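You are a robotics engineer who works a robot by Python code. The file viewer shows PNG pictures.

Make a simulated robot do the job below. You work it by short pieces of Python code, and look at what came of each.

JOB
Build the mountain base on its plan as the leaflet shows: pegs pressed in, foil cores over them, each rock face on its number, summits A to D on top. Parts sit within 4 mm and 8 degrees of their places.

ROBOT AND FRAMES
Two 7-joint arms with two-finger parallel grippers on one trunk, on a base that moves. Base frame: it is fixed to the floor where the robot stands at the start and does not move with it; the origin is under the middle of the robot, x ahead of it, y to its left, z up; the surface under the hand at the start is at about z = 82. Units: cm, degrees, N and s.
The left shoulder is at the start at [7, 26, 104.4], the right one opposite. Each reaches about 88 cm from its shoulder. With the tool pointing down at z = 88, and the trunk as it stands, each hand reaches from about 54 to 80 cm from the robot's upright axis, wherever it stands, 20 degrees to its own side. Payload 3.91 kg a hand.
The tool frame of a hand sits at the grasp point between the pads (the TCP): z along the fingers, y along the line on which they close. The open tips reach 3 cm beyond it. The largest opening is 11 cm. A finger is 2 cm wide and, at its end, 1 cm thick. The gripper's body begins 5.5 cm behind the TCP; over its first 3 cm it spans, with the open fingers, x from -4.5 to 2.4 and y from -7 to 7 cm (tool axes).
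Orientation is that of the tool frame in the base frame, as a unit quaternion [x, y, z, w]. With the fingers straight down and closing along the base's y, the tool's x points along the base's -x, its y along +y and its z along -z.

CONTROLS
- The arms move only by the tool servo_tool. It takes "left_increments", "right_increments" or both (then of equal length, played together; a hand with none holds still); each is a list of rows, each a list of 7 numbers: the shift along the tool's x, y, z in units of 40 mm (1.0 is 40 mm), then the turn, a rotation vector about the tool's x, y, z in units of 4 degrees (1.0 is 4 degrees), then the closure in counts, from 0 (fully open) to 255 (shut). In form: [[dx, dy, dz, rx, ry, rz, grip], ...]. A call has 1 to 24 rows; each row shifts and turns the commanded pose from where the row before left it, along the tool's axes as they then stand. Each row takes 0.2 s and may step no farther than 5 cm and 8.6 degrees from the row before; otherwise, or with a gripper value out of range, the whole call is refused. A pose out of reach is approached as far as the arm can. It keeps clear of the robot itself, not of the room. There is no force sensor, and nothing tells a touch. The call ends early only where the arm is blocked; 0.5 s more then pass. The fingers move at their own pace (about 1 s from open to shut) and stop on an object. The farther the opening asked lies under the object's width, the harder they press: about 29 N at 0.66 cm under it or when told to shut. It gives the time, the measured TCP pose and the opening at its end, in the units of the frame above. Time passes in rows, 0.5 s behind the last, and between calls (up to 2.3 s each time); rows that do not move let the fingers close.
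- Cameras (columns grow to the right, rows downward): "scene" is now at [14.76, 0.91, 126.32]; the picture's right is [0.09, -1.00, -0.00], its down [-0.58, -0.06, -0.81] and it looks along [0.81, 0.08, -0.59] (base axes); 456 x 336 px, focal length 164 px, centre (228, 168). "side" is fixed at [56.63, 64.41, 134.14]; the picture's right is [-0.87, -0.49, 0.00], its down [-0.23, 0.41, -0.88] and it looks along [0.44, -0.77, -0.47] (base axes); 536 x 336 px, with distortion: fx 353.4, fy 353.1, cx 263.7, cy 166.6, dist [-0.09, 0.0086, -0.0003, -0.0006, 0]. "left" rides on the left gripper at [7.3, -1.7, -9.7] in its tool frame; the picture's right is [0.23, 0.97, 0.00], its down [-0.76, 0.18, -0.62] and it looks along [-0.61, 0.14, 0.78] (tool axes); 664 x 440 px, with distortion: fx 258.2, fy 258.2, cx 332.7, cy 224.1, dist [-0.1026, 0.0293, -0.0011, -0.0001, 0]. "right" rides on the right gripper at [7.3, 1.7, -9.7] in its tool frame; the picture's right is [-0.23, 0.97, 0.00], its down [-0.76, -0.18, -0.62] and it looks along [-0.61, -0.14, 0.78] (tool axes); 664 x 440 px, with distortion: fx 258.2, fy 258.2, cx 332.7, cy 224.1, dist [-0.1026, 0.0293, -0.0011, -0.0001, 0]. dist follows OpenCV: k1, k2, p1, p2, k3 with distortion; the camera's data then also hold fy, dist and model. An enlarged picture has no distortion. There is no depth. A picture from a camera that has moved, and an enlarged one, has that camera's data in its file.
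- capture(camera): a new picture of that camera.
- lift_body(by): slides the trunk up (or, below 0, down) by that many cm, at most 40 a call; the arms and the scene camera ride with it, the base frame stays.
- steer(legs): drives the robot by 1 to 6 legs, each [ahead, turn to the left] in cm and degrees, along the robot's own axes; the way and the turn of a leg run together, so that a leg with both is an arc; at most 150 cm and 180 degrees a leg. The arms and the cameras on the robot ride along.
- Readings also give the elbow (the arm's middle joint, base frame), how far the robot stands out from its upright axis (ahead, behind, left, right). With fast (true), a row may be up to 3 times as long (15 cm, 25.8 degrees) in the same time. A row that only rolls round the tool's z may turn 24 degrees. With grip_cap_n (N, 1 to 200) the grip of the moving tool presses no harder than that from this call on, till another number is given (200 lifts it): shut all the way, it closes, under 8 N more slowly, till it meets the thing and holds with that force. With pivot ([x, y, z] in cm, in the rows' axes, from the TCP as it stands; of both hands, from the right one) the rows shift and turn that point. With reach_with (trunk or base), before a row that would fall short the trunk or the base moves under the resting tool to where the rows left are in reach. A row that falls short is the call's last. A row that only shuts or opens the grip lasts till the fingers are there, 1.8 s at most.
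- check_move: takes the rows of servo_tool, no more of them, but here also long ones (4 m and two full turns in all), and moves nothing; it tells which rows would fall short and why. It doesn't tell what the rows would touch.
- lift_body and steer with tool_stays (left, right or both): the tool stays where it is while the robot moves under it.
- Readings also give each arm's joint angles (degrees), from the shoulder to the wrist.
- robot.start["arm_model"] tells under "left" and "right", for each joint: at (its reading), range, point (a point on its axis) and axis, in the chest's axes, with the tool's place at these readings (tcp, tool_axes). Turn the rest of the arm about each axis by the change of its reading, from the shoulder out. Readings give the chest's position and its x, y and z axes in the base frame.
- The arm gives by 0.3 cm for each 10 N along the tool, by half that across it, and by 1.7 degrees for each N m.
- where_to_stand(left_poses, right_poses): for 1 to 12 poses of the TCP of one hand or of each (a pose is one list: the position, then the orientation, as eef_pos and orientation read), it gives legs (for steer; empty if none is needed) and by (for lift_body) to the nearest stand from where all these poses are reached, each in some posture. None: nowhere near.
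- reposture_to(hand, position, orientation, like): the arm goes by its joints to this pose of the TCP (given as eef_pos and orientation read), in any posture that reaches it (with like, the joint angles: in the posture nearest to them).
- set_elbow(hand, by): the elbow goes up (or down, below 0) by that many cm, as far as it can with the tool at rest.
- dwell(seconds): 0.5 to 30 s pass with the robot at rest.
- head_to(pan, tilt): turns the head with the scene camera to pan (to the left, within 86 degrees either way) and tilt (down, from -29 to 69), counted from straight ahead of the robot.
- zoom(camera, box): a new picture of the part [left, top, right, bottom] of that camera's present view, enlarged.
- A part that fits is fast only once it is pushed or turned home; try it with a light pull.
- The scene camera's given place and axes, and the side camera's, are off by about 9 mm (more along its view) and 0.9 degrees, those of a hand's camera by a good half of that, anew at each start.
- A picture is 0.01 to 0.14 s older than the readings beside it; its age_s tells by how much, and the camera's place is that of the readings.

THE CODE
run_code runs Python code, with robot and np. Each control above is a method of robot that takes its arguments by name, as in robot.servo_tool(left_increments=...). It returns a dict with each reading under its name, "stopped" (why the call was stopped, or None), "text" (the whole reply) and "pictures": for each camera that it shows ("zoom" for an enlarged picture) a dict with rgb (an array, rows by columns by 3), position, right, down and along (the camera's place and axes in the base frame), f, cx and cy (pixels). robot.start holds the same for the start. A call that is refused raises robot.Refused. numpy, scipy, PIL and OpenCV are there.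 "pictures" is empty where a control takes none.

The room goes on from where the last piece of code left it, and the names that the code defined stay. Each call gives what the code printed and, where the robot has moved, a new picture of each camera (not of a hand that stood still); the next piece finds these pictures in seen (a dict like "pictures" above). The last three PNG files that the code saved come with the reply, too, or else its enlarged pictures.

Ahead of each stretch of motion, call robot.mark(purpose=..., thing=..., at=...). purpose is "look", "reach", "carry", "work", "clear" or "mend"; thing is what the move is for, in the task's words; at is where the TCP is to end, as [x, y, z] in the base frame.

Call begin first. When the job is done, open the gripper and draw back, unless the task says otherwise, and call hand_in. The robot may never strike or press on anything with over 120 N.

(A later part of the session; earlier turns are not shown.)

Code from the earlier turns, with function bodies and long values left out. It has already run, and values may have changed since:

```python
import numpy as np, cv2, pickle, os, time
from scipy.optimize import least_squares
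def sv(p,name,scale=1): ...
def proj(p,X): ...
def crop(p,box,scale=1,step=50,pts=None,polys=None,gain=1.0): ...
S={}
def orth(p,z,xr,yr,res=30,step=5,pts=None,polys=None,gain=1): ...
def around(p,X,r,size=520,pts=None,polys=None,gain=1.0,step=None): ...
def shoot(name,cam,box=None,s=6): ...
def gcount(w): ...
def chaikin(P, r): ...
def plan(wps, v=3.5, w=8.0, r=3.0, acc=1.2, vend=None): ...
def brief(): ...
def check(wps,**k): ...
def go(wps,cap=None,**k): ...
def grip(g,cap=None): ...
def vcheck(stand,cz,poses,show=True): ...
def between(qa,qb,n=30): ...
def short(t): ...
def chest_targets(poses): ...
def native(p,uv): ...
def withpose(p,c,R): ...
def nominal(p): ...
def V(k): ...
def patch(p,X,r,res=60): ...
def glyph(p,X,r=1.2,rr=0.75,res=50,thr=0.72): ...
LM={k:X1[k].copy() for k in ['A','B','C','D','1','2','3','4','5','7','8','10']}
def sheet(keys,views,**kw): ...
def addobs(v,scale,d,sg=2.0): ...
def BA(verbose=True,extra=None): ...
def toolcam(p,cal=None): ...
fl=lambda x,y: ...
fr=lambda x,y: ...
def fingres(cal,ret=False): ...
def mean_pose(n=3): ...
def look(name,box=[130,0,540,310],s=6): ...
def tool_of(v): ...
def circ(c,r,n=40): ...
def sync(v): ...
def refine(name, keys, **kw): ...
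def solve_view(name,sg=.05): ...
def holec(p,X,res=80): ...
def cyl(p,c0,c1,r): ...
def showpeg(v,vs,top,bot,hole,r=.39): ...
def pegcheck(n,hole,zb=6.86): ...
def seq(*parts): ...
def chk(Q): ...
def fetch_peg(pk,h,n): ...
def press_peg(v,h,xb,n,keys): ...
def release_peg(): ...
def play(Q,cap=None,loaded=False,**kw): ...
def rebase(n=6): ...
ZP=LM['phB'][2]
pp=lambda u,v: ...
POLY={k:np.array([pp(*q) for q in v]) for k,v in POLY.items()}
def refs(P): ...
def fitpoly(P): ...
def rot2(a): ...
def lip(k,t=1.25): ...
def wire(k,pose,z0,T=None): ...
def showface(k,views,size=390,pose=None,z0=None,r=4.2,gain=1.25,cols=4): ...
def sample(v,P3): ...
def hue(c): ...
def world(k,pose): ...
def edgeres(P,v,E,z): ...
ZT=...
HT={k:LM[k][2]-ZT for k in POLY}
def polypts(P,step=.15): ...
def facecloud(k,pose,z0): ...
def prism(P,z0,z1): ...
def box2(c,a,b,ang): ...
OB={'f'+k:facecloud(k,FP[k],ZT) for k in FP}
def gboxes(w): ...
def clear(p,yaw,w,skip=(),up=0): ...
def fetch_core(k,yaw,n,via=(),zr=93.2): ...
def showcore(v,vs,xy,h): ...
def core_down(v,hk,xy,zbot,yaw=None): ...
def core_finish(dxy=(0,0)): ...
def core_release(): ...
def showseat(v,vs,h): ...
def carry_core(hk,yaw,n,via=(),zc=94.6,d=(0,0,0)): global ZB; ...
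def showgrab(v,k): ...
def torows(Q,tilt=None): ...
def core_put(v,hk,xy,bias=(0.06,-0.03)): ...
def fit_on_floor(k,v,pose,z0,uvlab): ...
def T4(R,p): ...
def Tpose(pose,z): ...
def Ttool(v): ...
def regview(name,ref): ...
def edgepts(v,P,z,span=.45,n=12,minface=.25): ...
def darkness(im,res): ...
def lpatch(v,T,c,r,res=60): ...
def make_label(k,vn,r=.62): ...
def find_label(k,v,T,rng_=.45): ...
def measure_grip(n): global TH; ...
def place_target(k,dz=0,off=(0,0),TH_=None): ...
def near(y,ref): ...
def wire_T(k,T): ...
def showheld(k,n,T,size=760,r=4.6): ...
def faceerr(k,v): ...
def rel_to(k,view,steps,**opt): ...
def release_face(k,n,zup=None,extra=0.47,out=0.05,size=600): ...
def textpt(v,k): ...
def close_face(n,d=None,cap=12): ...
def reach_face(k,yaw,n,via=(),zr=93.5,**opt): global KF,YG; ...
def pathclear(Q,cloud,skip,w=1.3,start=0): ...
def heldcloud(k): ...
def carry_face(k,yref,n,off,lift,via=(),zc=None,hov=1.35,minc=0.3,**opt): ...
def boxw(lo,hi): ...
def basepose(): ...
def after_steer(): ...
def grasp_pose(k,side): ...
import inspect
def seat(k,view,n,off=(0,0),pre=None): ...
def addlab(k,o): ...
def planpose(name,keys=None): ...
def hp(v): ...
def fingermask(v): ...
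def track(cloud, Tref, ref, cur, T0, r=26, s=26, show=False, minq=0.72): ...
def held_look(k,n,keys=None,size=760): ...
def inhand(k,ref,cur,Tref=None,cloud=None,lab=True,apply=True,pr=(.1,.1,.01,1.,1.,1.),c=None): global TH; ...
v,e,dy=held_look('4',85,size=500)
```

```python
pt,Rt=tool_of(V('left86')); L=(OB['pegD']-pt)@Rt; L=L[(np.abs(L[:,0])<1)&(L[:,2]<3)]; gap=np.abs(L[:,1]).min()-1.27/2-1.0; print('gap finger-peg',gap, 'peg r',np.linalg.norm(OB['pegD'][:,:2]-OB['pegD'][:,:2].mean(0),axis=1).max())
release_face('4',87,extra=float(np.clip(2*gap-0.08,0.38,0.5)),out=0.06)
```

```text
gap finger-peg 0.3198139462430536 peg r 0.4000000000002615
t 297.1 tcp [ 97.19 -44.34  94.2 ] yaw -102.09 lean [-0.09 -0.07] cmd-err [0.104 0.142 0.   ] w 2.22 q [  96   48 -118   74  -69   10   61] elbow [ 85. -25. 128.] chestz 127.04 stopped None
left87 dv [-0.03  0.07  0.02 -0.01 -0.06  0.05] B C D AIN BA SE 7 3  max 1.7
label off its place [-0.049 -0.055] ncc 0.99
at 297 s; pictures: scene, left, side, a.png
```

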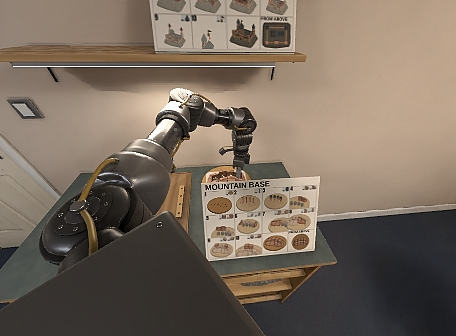

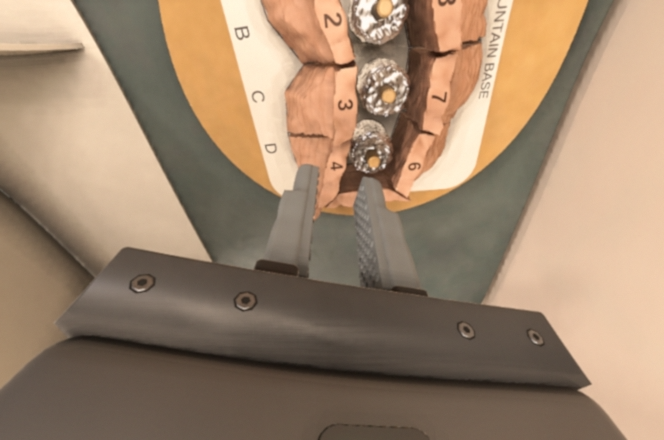

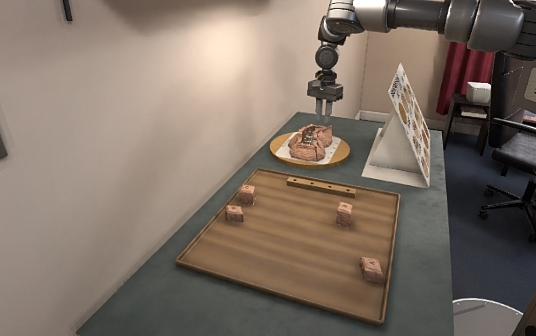

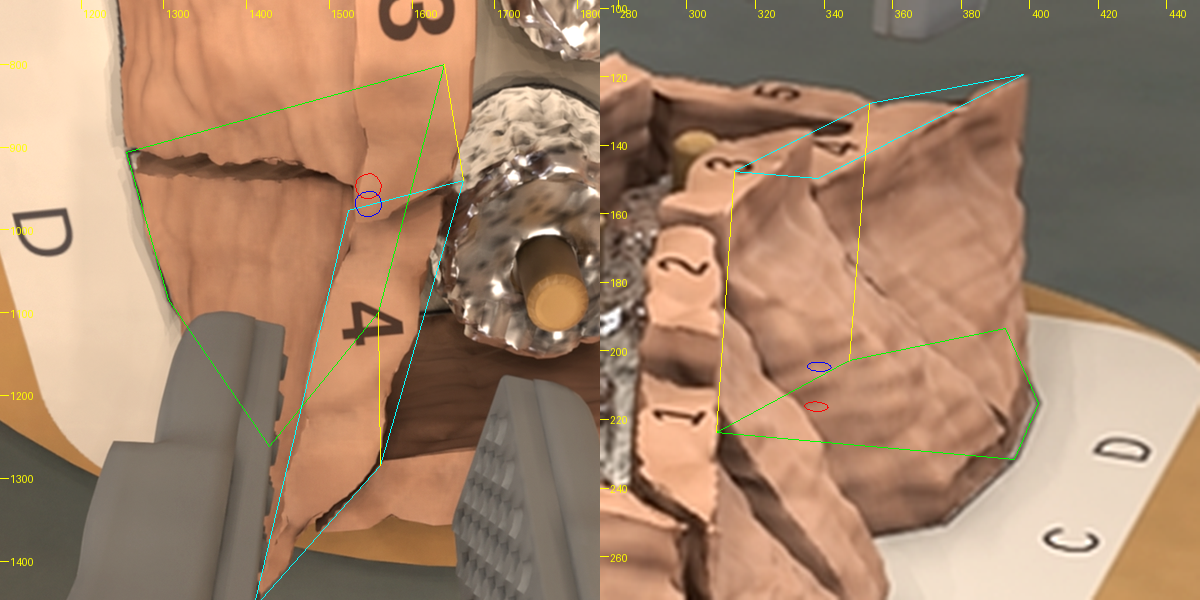

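```python
addlab('4',(-0.049,-0.055))
print([(k,S[k]['rgb'].shape[:2]) for k in S if not (k.startswith('side') and k[4:].isdigit() and int(k[4:])>8)])
r=robot.zoom(camera='scene',box=[200,210,320,262]); sv(cv2.resize(r['pictures']['zoom']['rgb'],None,fx=2.5,fy=2.5,interpolation=cv2.INTER_CUBIC),'a.png')
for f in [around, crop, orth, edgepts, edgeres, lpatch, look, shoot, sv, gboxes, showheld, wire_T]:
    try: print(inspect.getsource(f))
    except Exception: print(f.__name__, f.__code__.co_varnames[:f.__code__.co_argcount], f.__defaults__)
```

```text
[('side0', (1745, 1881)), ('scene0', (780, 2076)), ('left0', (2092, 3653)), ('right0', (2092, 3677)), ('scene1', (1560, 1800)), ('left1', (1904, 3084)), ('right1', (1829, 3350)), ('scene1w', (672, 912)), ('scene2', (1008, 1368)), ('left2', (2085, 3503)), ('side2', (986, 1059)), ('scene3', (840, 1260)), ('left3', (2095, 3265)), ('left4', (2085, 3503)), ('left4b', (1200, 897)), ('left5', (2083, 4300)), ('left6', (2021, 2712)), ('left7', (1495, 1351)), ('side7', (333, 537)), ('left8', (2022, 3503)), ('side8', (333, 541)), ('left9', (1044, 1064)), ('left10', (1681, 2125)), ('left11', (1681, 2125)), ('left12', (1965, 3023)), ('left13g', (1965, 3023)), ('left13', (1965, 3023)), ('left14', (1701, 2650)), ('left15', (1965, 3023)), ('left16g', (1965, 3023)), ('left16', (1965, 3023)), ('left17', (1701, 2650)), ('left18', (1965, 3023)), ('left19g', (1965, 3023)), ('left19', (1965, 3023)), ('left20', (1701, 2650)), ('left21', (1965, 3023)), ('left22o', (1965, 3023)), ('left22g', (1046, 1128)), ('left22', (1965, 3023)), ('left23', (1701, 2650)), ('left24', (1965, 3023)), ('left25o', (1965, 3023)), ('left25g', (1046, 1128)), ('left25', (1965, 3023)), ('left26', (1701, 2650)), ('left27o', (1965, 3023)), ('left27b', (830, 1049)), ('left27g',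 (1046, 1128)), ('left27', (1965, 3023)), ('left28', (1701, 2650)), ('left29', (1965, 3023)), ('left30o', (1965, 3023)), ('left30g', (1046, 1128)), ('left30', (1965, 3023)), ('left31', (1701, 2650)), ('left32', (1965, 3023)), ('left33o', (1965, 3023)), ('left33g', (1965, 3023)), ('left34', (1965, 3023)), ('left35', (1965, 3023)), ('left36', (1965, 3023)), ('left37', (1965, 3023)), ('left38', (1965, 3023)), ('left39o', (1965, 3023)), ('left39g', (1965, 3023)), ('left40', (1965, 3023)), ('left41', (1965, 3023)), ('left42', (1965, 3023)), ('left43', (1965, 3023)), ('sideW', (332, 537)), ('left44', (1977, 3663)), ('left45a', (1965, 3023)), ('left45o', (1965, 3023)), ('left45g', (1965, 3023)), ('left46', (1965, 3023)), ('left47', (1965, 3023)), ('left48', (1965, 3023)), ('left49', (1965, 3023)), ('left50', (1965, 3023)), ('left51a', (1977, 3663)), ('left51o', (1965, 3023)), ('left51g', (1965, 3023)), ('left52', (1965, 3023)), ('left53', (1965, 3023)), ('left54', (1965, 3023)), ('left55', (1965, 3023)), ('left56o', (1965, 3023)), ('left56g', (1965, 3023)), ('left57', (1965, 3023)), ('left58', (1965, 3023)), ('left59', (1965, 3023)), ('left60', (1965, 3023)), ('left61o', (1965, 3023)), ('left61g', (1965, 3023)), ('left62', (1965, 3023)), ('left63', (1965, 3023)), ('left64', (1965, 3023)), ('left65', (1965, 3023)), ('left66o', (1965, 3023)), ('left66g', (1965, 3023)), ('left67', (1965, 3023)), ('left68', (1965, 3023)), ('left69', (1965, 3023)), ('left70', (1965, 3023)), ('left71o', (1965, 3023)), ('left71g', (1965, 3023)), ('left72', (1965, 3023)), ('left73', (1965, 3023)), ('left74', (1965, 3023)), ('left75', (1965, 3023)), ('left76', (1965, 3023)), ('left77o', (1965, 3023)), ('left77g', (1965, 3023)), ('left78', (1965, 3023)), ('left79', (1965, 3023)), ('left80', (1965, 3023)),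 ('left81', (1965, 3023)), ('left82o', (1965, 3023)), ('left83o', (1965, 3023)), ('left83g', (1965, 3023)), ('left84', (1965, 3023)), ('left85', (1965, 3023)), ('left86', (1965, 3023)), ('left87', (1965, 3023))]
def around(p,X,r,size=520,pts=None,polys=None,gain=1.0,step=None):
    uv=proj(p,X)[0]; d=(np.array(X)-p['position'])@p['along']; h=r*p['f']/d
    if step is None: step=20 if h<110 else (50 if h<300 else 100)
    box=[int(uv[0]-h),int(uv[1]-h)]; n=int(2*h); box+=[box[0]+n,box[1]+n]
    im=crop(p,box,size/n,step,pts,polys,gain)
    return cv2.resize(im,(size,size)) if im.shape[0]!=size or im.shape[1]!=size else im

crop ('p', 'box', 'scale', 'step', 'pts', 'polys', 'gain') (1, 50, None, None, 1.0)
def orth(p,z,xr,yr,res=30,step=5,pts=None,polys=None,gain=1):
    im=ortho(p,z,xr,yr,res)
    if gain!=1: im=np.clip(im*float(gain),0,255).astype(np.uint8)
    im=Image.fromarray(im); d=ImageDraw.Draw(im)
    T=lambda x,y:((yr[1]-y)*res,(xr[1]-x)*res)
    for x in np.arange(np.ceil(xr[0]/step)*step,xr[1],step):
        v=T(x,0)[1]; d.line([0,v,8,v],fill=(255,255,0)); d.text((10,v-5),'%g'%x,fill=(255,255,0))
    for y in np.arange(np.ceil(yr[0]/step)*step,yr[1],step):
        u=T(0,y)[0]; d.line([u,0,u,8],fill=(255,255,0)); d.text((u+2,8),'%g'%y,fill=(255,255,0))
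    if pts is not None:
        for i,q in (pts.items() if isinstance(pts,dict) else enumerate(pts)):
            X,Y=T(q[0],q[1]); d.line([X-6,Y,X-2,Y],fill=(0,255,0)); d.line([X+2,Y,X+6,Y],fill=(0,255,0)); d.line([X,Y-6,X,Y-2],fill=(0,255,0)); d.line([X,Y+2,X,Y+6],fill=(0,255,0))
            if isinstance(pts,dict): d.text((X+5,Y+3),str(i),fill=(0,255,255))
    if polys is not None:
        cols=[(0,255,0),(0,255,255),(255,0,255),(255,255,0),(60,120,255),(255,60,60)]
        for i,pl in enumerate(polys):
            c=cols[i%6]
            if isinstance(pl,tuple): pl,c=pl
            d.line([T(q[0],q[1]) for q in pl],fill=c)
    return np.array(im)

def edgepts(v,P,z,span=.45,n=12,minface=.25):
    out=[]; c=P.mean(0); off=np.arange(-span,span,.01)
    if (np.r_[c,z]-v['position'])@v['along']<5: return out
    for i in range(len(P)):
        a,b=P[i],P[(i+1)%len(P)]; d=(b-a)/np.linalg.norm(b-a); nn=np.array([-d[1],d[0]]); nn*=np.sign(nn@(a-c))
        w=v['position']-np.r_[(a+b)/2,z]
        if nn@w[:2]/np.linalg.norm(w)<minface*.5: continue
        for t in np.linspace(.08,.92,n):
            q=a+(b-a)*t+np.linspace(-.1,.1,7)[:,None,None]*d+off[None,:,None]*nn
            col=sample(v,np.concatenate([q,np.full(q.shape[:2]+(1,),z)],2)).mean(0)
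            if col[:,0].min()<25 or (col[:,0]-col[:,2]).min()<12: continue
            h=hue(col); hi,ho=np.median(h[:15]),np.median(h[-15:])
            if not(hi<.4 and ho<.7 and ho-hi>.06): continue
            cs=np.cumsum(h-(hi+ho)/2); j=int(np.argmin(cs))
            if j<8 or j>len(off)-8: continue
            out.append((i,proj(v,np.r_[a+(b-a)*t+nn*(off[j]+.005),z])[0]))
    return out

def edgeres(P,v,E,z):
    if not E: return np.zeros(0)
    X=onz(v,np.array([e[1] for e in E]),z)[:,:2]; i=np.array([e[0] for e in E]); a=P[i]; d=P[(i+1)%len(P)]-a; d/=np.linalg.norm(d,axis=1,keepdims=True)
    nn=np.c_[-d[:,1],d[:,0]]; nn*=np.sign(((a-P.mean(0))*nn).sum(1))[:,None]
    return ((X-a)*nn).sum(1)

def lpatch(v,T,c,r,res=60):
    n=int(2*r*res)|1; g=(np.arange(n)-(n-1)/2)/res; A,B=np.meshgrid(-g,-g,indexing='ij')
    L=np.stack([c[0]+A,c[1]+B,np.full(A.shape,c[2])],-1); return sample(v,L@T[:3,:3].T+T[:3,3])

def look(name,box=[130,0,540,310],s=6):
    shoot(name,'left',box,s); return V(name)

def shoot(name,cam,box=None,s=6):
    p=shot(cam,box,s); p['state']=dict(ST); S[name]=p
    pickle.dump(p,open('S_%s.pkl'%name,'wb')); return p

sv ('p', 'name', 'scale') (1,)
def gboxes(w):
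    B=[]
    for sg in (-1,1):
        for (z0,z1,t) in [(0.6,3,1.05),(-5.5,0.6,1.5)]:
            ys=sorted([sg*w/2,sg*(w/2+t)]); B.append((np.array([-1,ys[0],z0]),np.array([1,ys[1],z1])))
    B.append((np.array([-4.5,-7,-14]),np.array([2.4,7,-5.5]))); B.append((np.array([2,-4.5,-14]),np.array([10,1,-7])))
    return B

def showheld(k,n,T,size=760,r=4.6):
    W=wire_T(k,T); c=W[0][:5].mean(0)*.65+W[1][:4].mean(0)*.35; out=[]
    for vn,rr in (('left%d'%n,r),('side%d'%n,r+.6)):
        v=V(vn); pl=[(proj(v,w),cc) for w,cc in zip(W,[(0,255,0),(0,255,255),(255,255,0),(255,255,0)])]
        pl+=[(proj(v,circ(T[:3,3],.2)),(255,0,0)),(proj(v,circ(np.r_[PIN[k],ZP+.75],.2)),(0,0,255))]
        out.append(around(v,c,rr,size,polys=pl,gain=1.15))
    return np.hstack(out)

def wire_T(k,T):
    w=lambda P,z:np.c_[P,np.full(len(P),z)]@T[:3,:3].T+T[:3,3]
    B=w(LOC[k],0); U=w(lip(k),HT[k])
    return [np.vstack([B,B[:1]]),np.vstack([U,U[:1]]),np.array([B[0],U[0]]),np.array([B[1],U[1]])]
at 297 s; pictures: a.png
```

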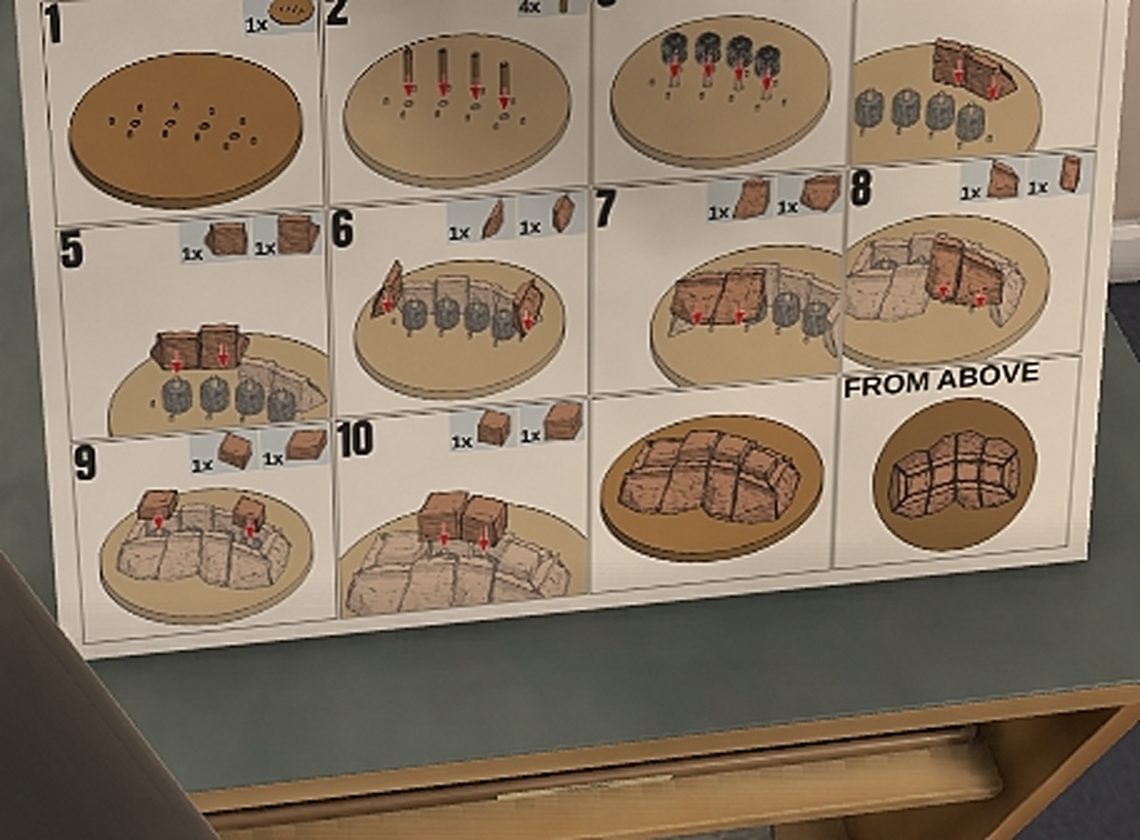

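```python
for k in ['10','1','2','3','4','5','6','7','8','9']: print(k,np.array(POLY[k])[:2].round(2).tolist(),round(ZP+HT[k],2))
def views_of(X,rmin=2.8):
    out=[]
    for nm in S:
        if not (nm.startswith('left') or nm in('side0','side2')): continue
        v_=V(nm); d=(X-v_['position'])@v_['along']
        if d<4: continue
        u=proj(v_,X)[0]; h=rmin*v_['f']/d*.6; hh,ww=v_['rgb'].shape[:2]
        if not(h<u[0]<ww-h and h<u[1]<hh-h): continue
        c=v_['rgb'][int(u[1]-h*.5):int(u[1]+h*.5),int(u[0]-h*.5):int(u[0]+h*.5)].reshape(-1,3).astype(float)
        if np.mean(c[:,0]>1.3*c[:,2])<.8: continue
        w=v_['position']-X; out.append((nm,round(np.linalg.norm(w),1),int(np.degrees(np.arctan2(w[1],w[0]))),int(np.degrees(np.arcsin(w[2]/np.linalg.norm(w))))))
    return out
for k in 'ABCD': print(k,[o for o in views_of(LM[k]-[0,0,1.3]) if o[1]<38 or 'side' in o[0]])
```

```text
10 [[95.0, -30.82], [98.6, -30.36]] 88.41
1 [[96.55, -34.59], [95.02, -30.88]] 88.52
2 [[98.04, -38.41], [96.61, -34.7]] 89.3
3 [[98.17, -42.41], [98.08, -38.53]] 89.59
4 [[97.3, -46.55], [98.15, -42.54]] 88.61
5 [[100.87, -46.18], [97.32, -46.63]] 88.31
6 [[101.79, -42.08], [100.94, -46.07]] 88.8
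7 [[101.7, -38.07], [101.8, -41.95]] 89.22
8 [[100.24, -34.24], [101.67, -37.95]] 89.82
9 [[98.66, -30.42], [100.18, -34.13]] 88.82
A [('side0', np.float64(74.4), 97, 42), ('left3', np.float64(24.0), 91, 68), ('left51o', np.float64(17.3), 88, 59), ('left51g', np.float64(17.2), 89, 59), ('left61g', np.float64(24.1), -75, 36)]
B [('side0', np.float64(86.1), 104, 34), ('side2', np.float64(86.1), 104, 34), ('left3', np.float64(32.8), 115, 39), ('left4', np.float64(21.3), 122, 78), ('left25o', np.float64(12.3), -142, 69), ('left39o', np.float64(21.2), 49, 40), ('left39g', np.float64(21.1), 49, 40), ('left44', np.float64(31.6), -21, 34), ('left61o', np.float64(14.8), -142, 60), ('left61g', np.float64(14.8), -142, 61), ('left82o', np.float64(26.6), 32, 29), ('left83o', np.float64(26.7), 32, 29)]
C [('side0', np.float64(92.3), 123, 32), ('left4', np.float64(34.6), -179, 37), ('left5', np.float64(27.6), -149, 50), ('left51a', np.float64(31.2), 147, 36), ('left66o', np.float64(23.6), 111, 35), ('left66g', np.float64(23.6), 111, 35), ('left71o', np.float64(17.7), -149, 53), ('left71g', np.float64(17.8), -148, 53), ('left82o', np.float64(17.1), 121, 52), ('left83o', np.float64(17.1), 121, 53), ('left83g', np.float64(17.1), 122, 52)]
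D [('side0', np.float64(86.9), 126, 35), ('left4', np.float64(35.3), -162, 39), ('left4b', np.float64(35.3), -162, 39), ('left5', np.float64(31.4), -129, 45), ('left51a', np.float64(28.6), 164, 43), ('left66o', np.float64(18.7), 119, 51), ('left66g', np.float64(18.7), 119, 52), ('left82o', np.float64(15.3), 167, 73)]
at 297 s; pictures: none, as the robot has not moved
```

```python
SV={'A':['left3','left51o','left2','left30o','left61g','side0'],'B':['left4','left25o','left39o','left61o','left44','left56o','left3','side0'],'C':['left5','left71o','left82o','left83o','left66o','left4','left51a','side0'],'D':['left5','left66o','left82o','left71o','left51a','left4','left83o','side0']}
def grid(ims,cols):
    while len(ims)%cols: ims.append(np.zeros_like(ims[0]))
    return np.vstack([np.hstack(ims[i:i+cols]) for i in range(0,len(ims),cols)])
def showsum(k,names,size=520,r=3.8,cols=3,wires=None,X=None):
    ims=[]
    for nm in names:
        v_=V(nm); pl=None if wires is None else [(proj(v_,w),c) for w,c in wires]
        im=around(v_,np.r_[LM[k][:2],(LM[k][2]+ZT)/2] if X is None else X,r,size,polys=pl,gain=1.2).copy(); cv2.putText(im,nm,(40,size-10),0,.5,(255,255,255),1); ims.append(im)
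    return grid(ims,cols)
sv(showsum('A',SV['A']),'a.png'); sv(showsum('D',SV['D'][:6]),'b.png')
```

```text
at 297 s; pictures: a.png, b.png
```

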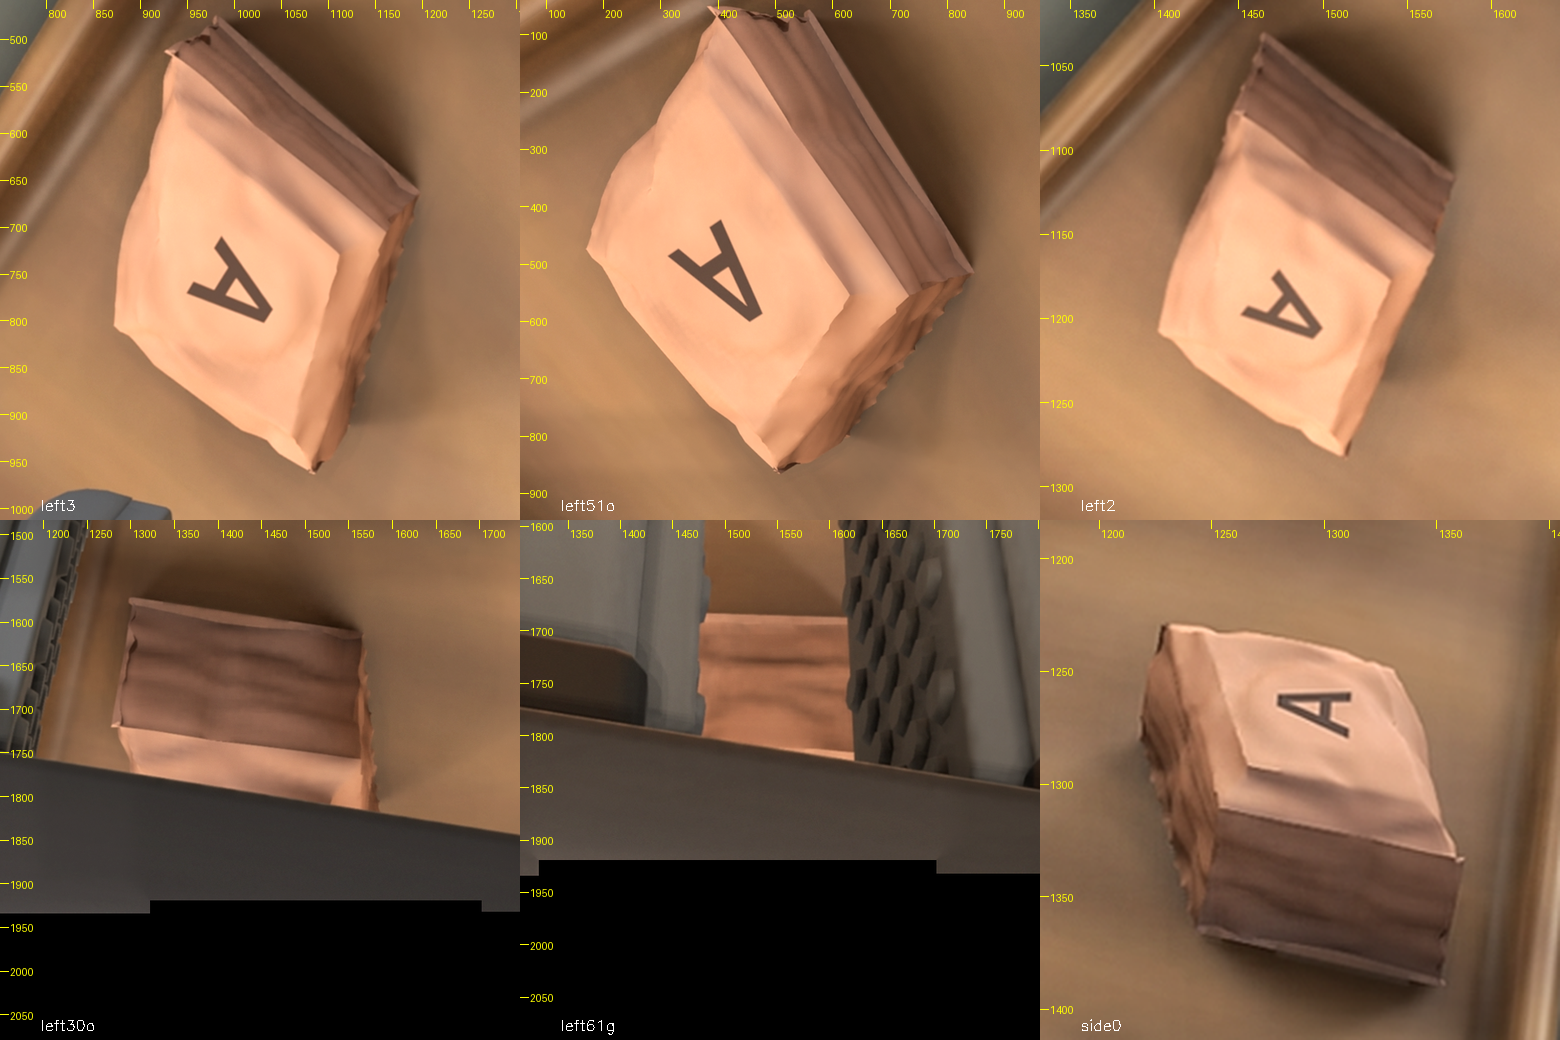

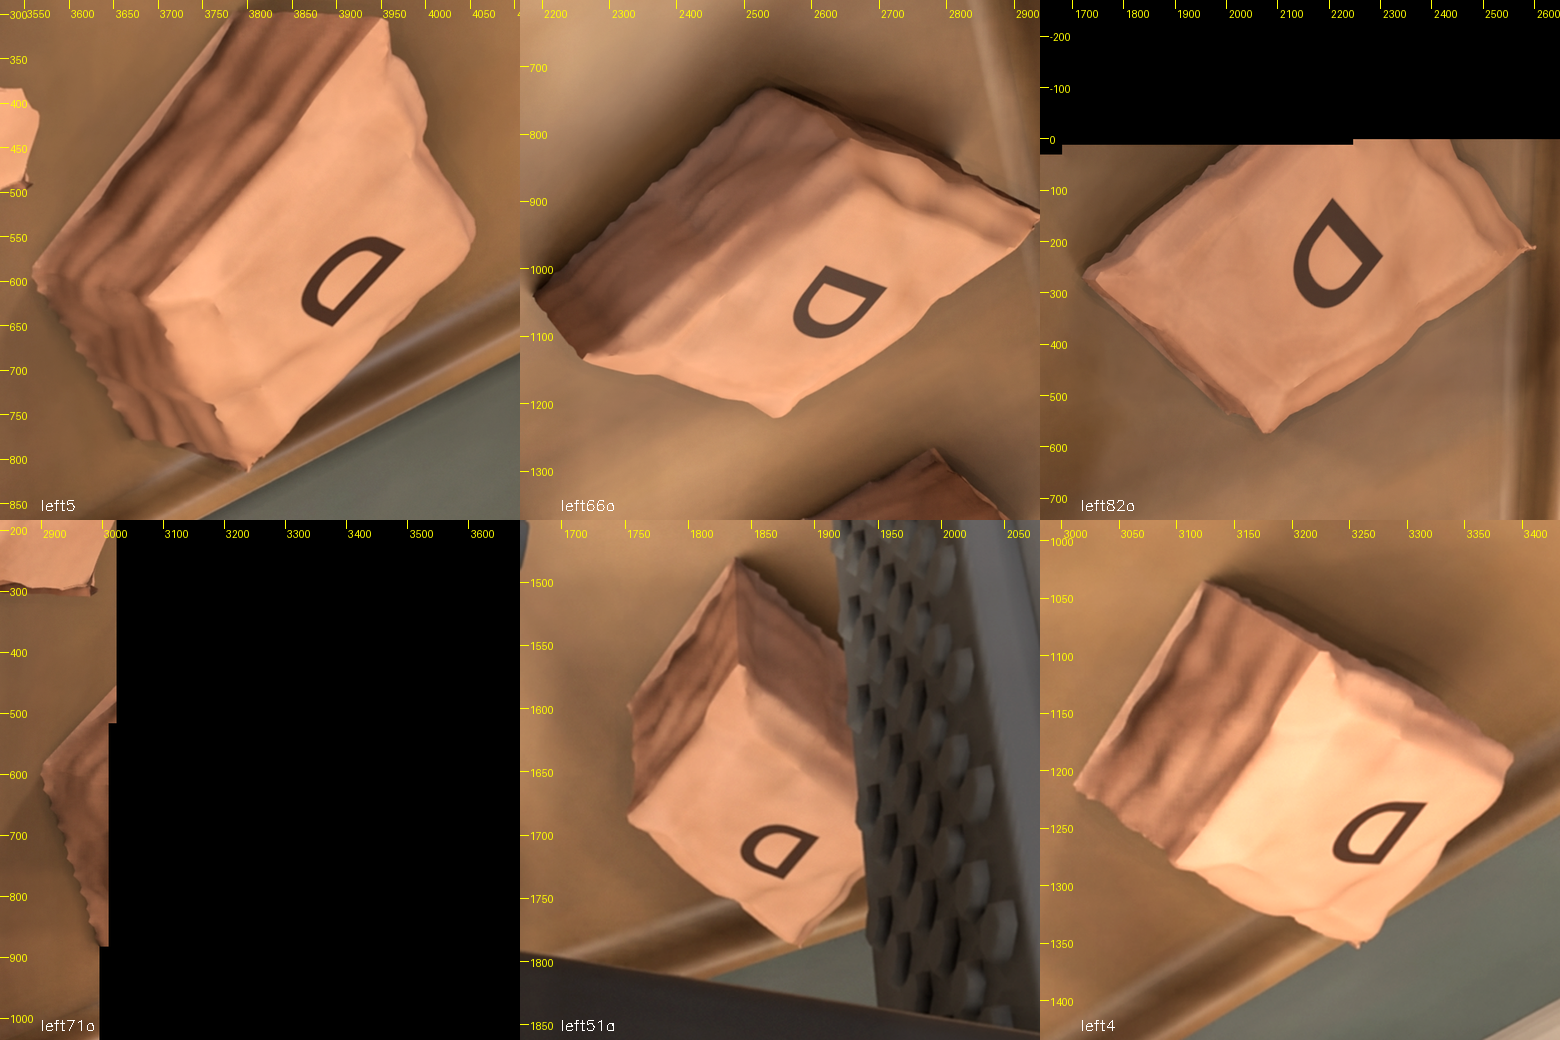

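```python
UP=7.25
CB={'A':(1.08,-3.96),'B':(0.98,-3.98),'C':(-0.405,-3.99),'D':(-1.385,-3.97)}
def cell(k,ia=0,ib=0):
    # ia: inset of the two sides that face the rock faces; ib: inset of the two ends; local x = label up
    b=np.array(CB[k]); L=abs(b[1]); hw=(3.66*L/np.linalg.norm(b))/2-ia; bb=b*(L/2-ib)/L; aa=np.array([hw*np.linalg.norm(b)/L,0])
    return np.array([-aa-bb,aa-bb,aa+bb,-aa+bb])
def wP(P,pose): return P@rot2(pose[2]).T+pose[:2]
SP={k:np.r_[LM[k][:2],a] for k,a in zip('ABCD',(12,0,-82,40))}
def sumwires(k,pose,ia,ib,hs,z0=ZT):
    P=wP(cell(k,ia,ib),pose); c=lambda z:np.c_[np.vstack([P,P[:1]]),np.full(5,z)]
    return [(c(z0),(0,255,0)),(c(z0+hs),(0,255,255))]
for k in 'ABCD':
    ims=[orth(V(nm),ZT,(LM[k][0]-4,LM[k][0]+4),(LM[k][1]-4,LM[k][1]+4),res=48,step=1,polys=[sumwires(k,SP[k],.15,.15,2)[0][0]],gain=1.15) for nm in SV[k][:4]]
    globals()['row'+k]=np.hstack(ims)
sv(np.vstack([rowA,rowB,rowC,rowD]),'a.png')
```

```text
Traceback (most recent call last):
  File "code145", line 15, in <module>
    sv(np.vstack([rowA,rowB,rowC,rowD]),'a.png')
       ~~~~~~~~~^^^^^^^^^^^^^^^^^^^^^^^
ValueError: all the input array dimensions except for the concatenation axis must match exactly, but along dimension 1, the array at index 0 has size 1536 and the array at index 3 has size 1532
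at 297 s; pictures: none, as the robot has not moved
```

```python
sv(np.vstack([cv2.resize(r_,(1536,384)) for r_ in (rowA,rowB,rowC,rowD)]),'a.png')
```

```text
at 297 s; pictures: a.png
```

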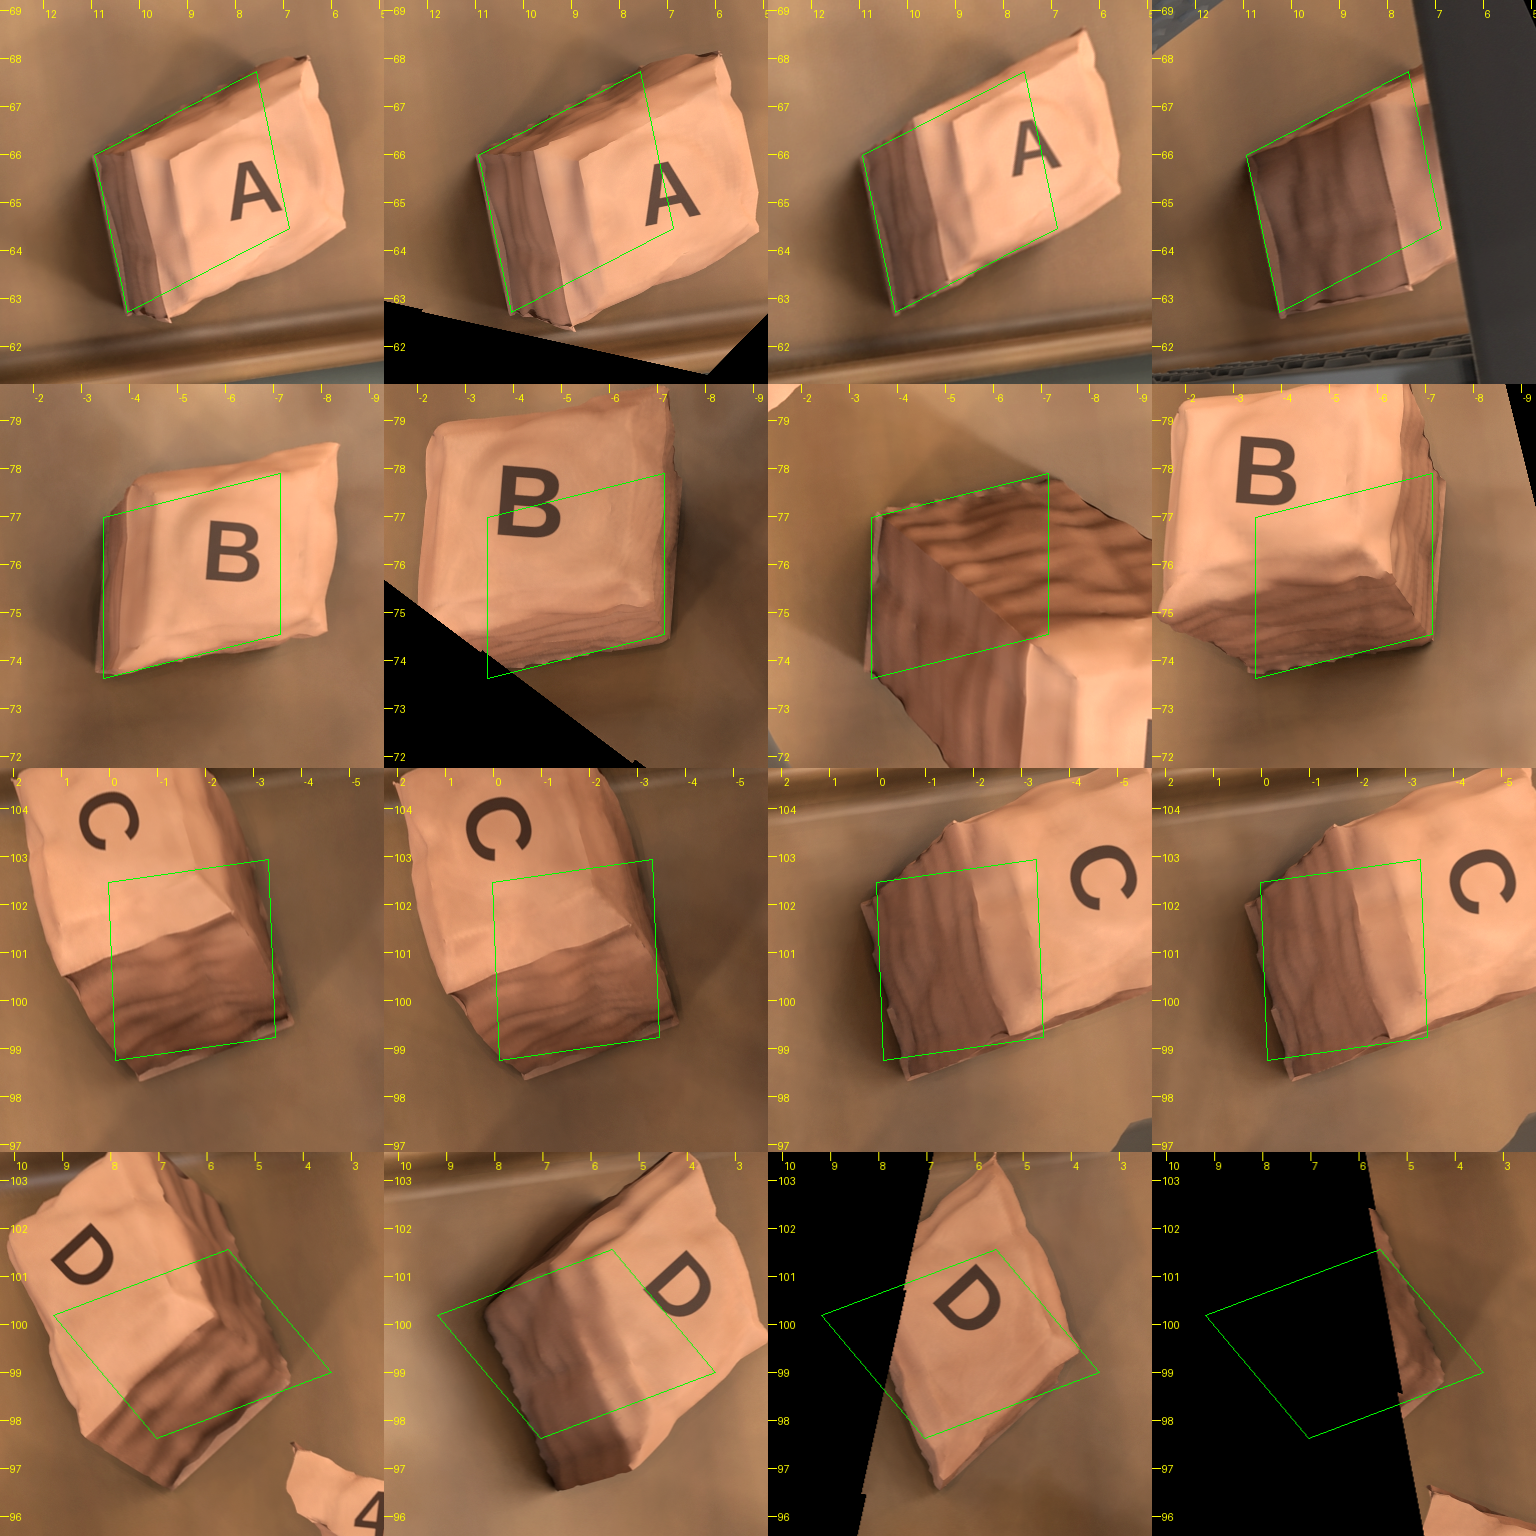

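```python
SP['B'][2]=-2; SP['C'][2]=-70; SP['D'][2]=-49
for k in 'ABCD':
    ims=[cv2.resize(orth(V(nm),ZT,(LM[k][0]-4,LM[k][0]+4),(LM[k][1]-4,LM[k][1]+4),res=48,step=1,polys=[sumwires(k,SP[k],.1,.1,2)[0][0]],gain=1.15),(384,384)) for nm in {'A':['left3','left51o','left30o','left61o'],'B':['left25o','left39o','left61o','left44'],'C':['left5','left71o','left82o','left66o'],'D':['left5','left66o','left51a','left4']}[k]]
    globals()['row'+k]=np.hstack(ims)
sv(np.vstack([rowA,rowB,rowC,rowD]),'a.png')
SI={}
for k in 'ABCD':
    x=np.r_[SP[k],.1,.1]
    for it in range(3):
        P=wP(cell(k,*x[3:]),x); E={nm:edgepts(V(nm),P,ZT,span=.45 if it==0 else .3) for nm in SV[k] if nm!='side0'}
        s=least_squares(lambda y:np.r_[np.concatenate([edgeres(wP(cell(k,*y[3:]),y),V(nm),E[nm],ZT) for nm in E])/.03,(y[:2]-LM[k][:2])/.1],x,loss='cauchy'); x=s.x
    print(k,x.round(2),'label-centre',(LM[k][:2]-x[:2]).round(2),{nm:np.bincount([e[0] for e in E[nm]],minlength=4).tolist() for nm in E if E[nm]},'med',np.median(np.abs(s.fun)).round(2)); SI[k]=x
```

```text
A [65.22  8.87 12.11  0.08  0.05] label-centre [-0.01  0.03] {'left3': [12, 0, 0, 0], 'left51o': [12, 12, 0, 0], 'left2': [12, 0, 0, 0], 'left30o': [12, 0, 0, 0], 'left61g': [0, 0, 9, 0]} med 0.19
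B [75.77 -5.37 -4.2   0.1   0.07] label-centre [-0.01  0.07] {'left25o': [0, 0, 0, 10], 'left39o': [12, 12, 0, 0], 'left61o': [0, 0, 12, 12], 'left44': [0, 11, 12, 0], 'left56o': [10, 0, 0, 0], 'left3': [12, 0, 0, 12]} med 0.5
C [100.85  -1.71 -69.79   0.13   0.01] label-centre [-0.  0.] {'left5': [0, 0, 12, 0], 'left71o': [0, 0, 12, 0], 'left82o': [0, 0, 0, 12], 'left83o': [0, 0, 0, 12], 'left66o': [0, 0, 0, 12], 'left4': [0, 0, 7, 9]} med 0.44
D [ 99.6    6.27 -47.76   0.13   0.03] label-centre [-0.01  0.03] {'left5': [0, 12, 12, 0], 'left66o': [0, 0, 0, 12], 'left71o': [0, 9, 4, 0], 'left51a': [0, 0, 12, 8], 'left4': [0, 0, 12, 0]} med 0.44
at 297 s; pictures: a.png
```

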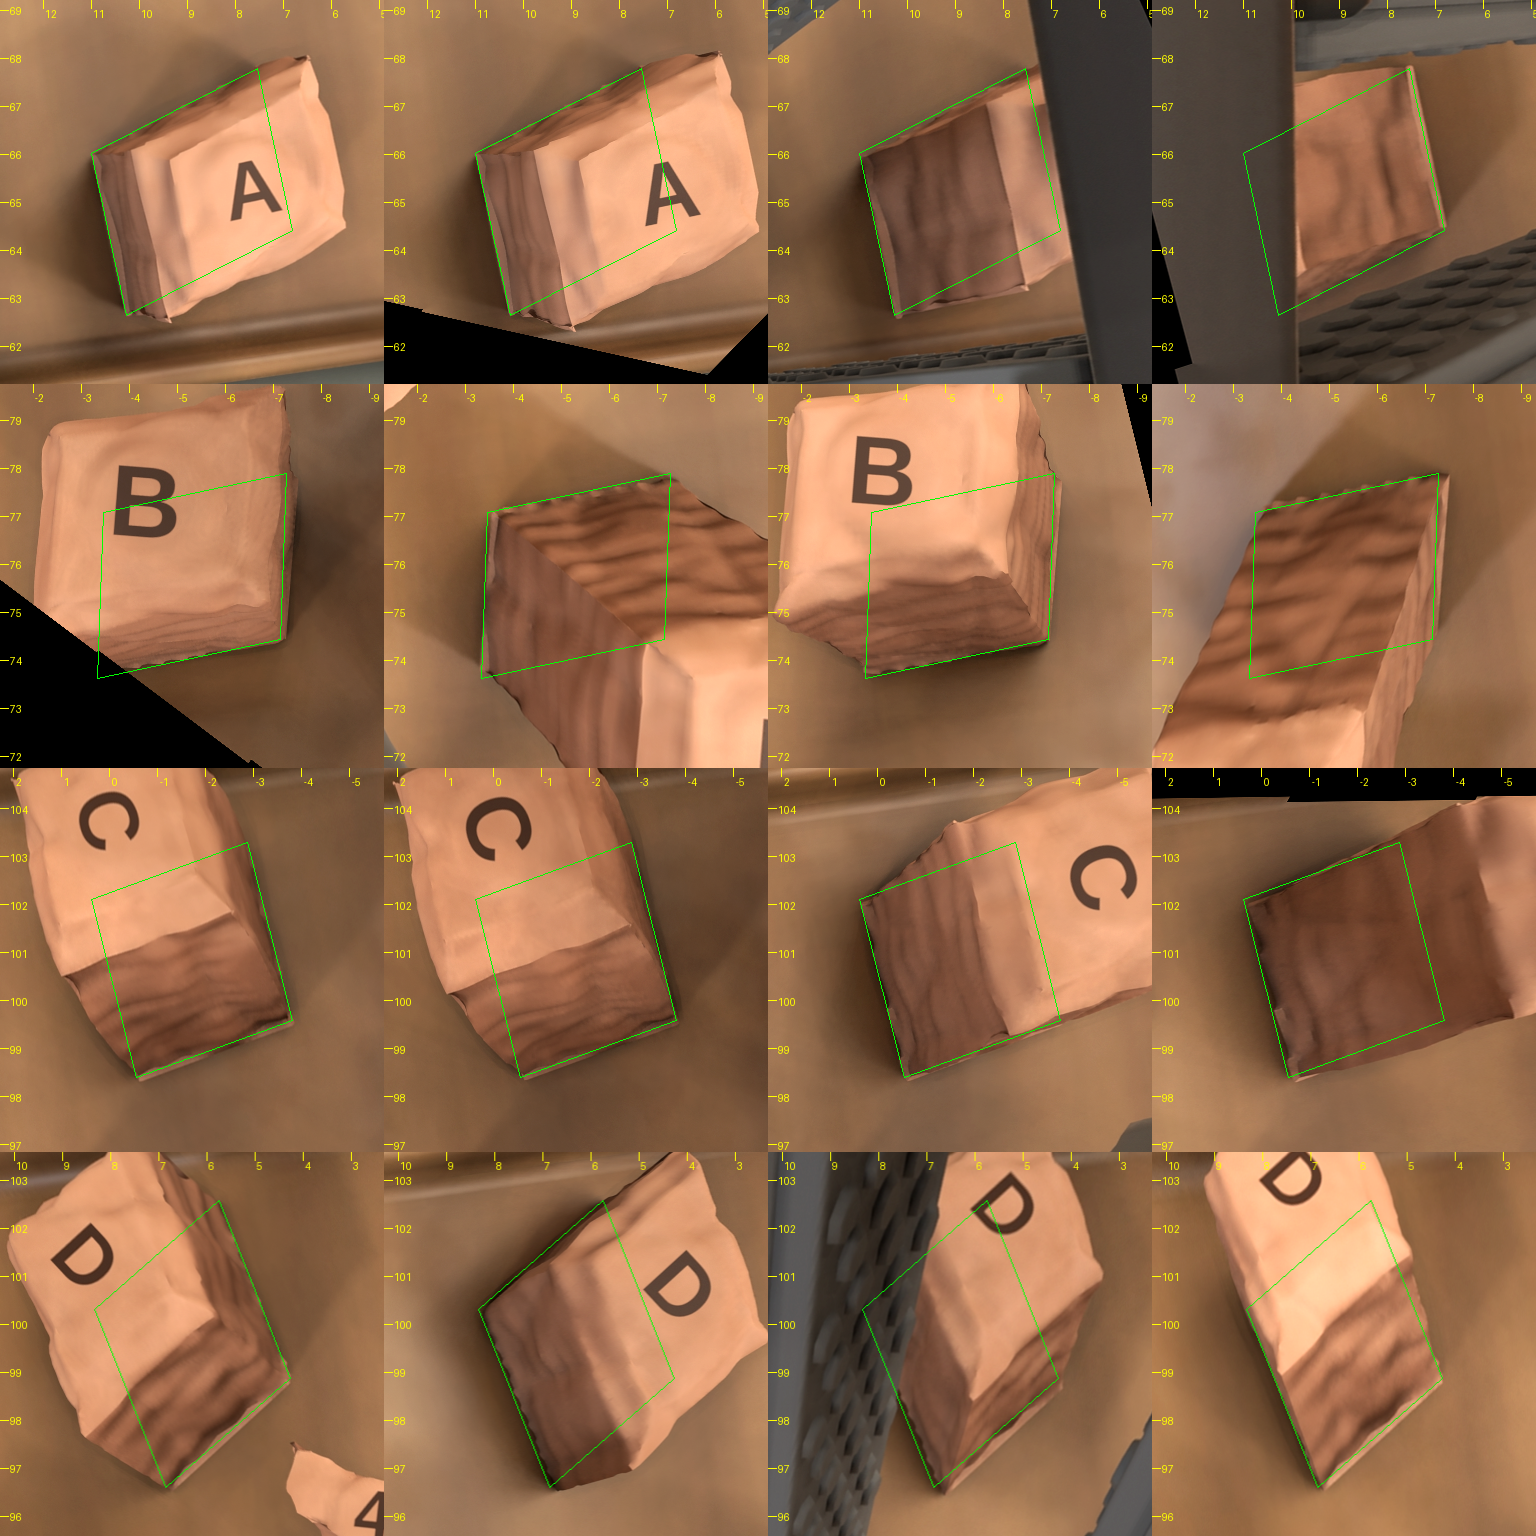

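```python
def wallimg(k,e,nm,res=60):
    x=SI[k]; P=wP(cell(k,*x[3:]),x); a,b=P[e],P[(e+1)%4]; L=np.linalg.norm(b-a); d=(b-a)/L
    t=np.linspace(-.6+L/2-2.1,.6+L/2+2.1,324); z=np.linspace(5,-.3,318); T_,Z_=np.meshgrid(t,z)
    im=np.clip(sample(V(nm),np.stack([a[0]+T_*d[0],a[1]+T_*d[1],ZT+Z_],-1))*1.2,0,255).astype(np.uint8).copy()
    for zz in np.arange(0,5,.5):
        y=int((5-zz)*60); cv2.line(im,(0,y),(14 if zz%1==0 else 7,y),(255,255,0),1); cv2.line(im,(155,y),(169,y),(0,255,255),1)
        if zz%1==0: cv2.putText(im,'%d'%zz,(16,y+4),0,.4,(255,255,0),1)
    cv2.putText(im,'%s e%d %s'%(k,e,nm),(100,14),0,.45,(255,255,255),1); return im
def bestview(k,e):
    x=SI[k]; P=wP(cell(k,*x[3:]),x); a,b=P[e],P[(e+1)%4]; d=(b-a)/np.linalg.norm(b-a); n=np.array([-d[1],d[0]]); n*=np.sign(n@(a-x[:2])); m=np.r_[(a+b)/2,ZT+2]
    sc={nm:(n@(V(nm)['position']-m)[:2])/np.linalg.norm(V(nm)['position']-m) for nm in SV[k]+{'A':['left61o'],'B':['left82o'],'C':[],'D':[]}[k] if not (k,nm) in (('D','left71o'),('D','left83o'))}
    return max(sc,key=sc.get)
sv(grid([wallimg(k,e,bestview(k,e)) for k in 'ABCD' for e in range(4)],4),'a.png')
print({k:round(LM[k][2]-ZT,2) for k in 'ABCD'})
```

```text
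{'A': np.float64(2.93), 'B': np.float64(4.42), 'C': np.float64(4.0), 'D': np.float64(2.82)}
at 297 s; pictures: a.png
```

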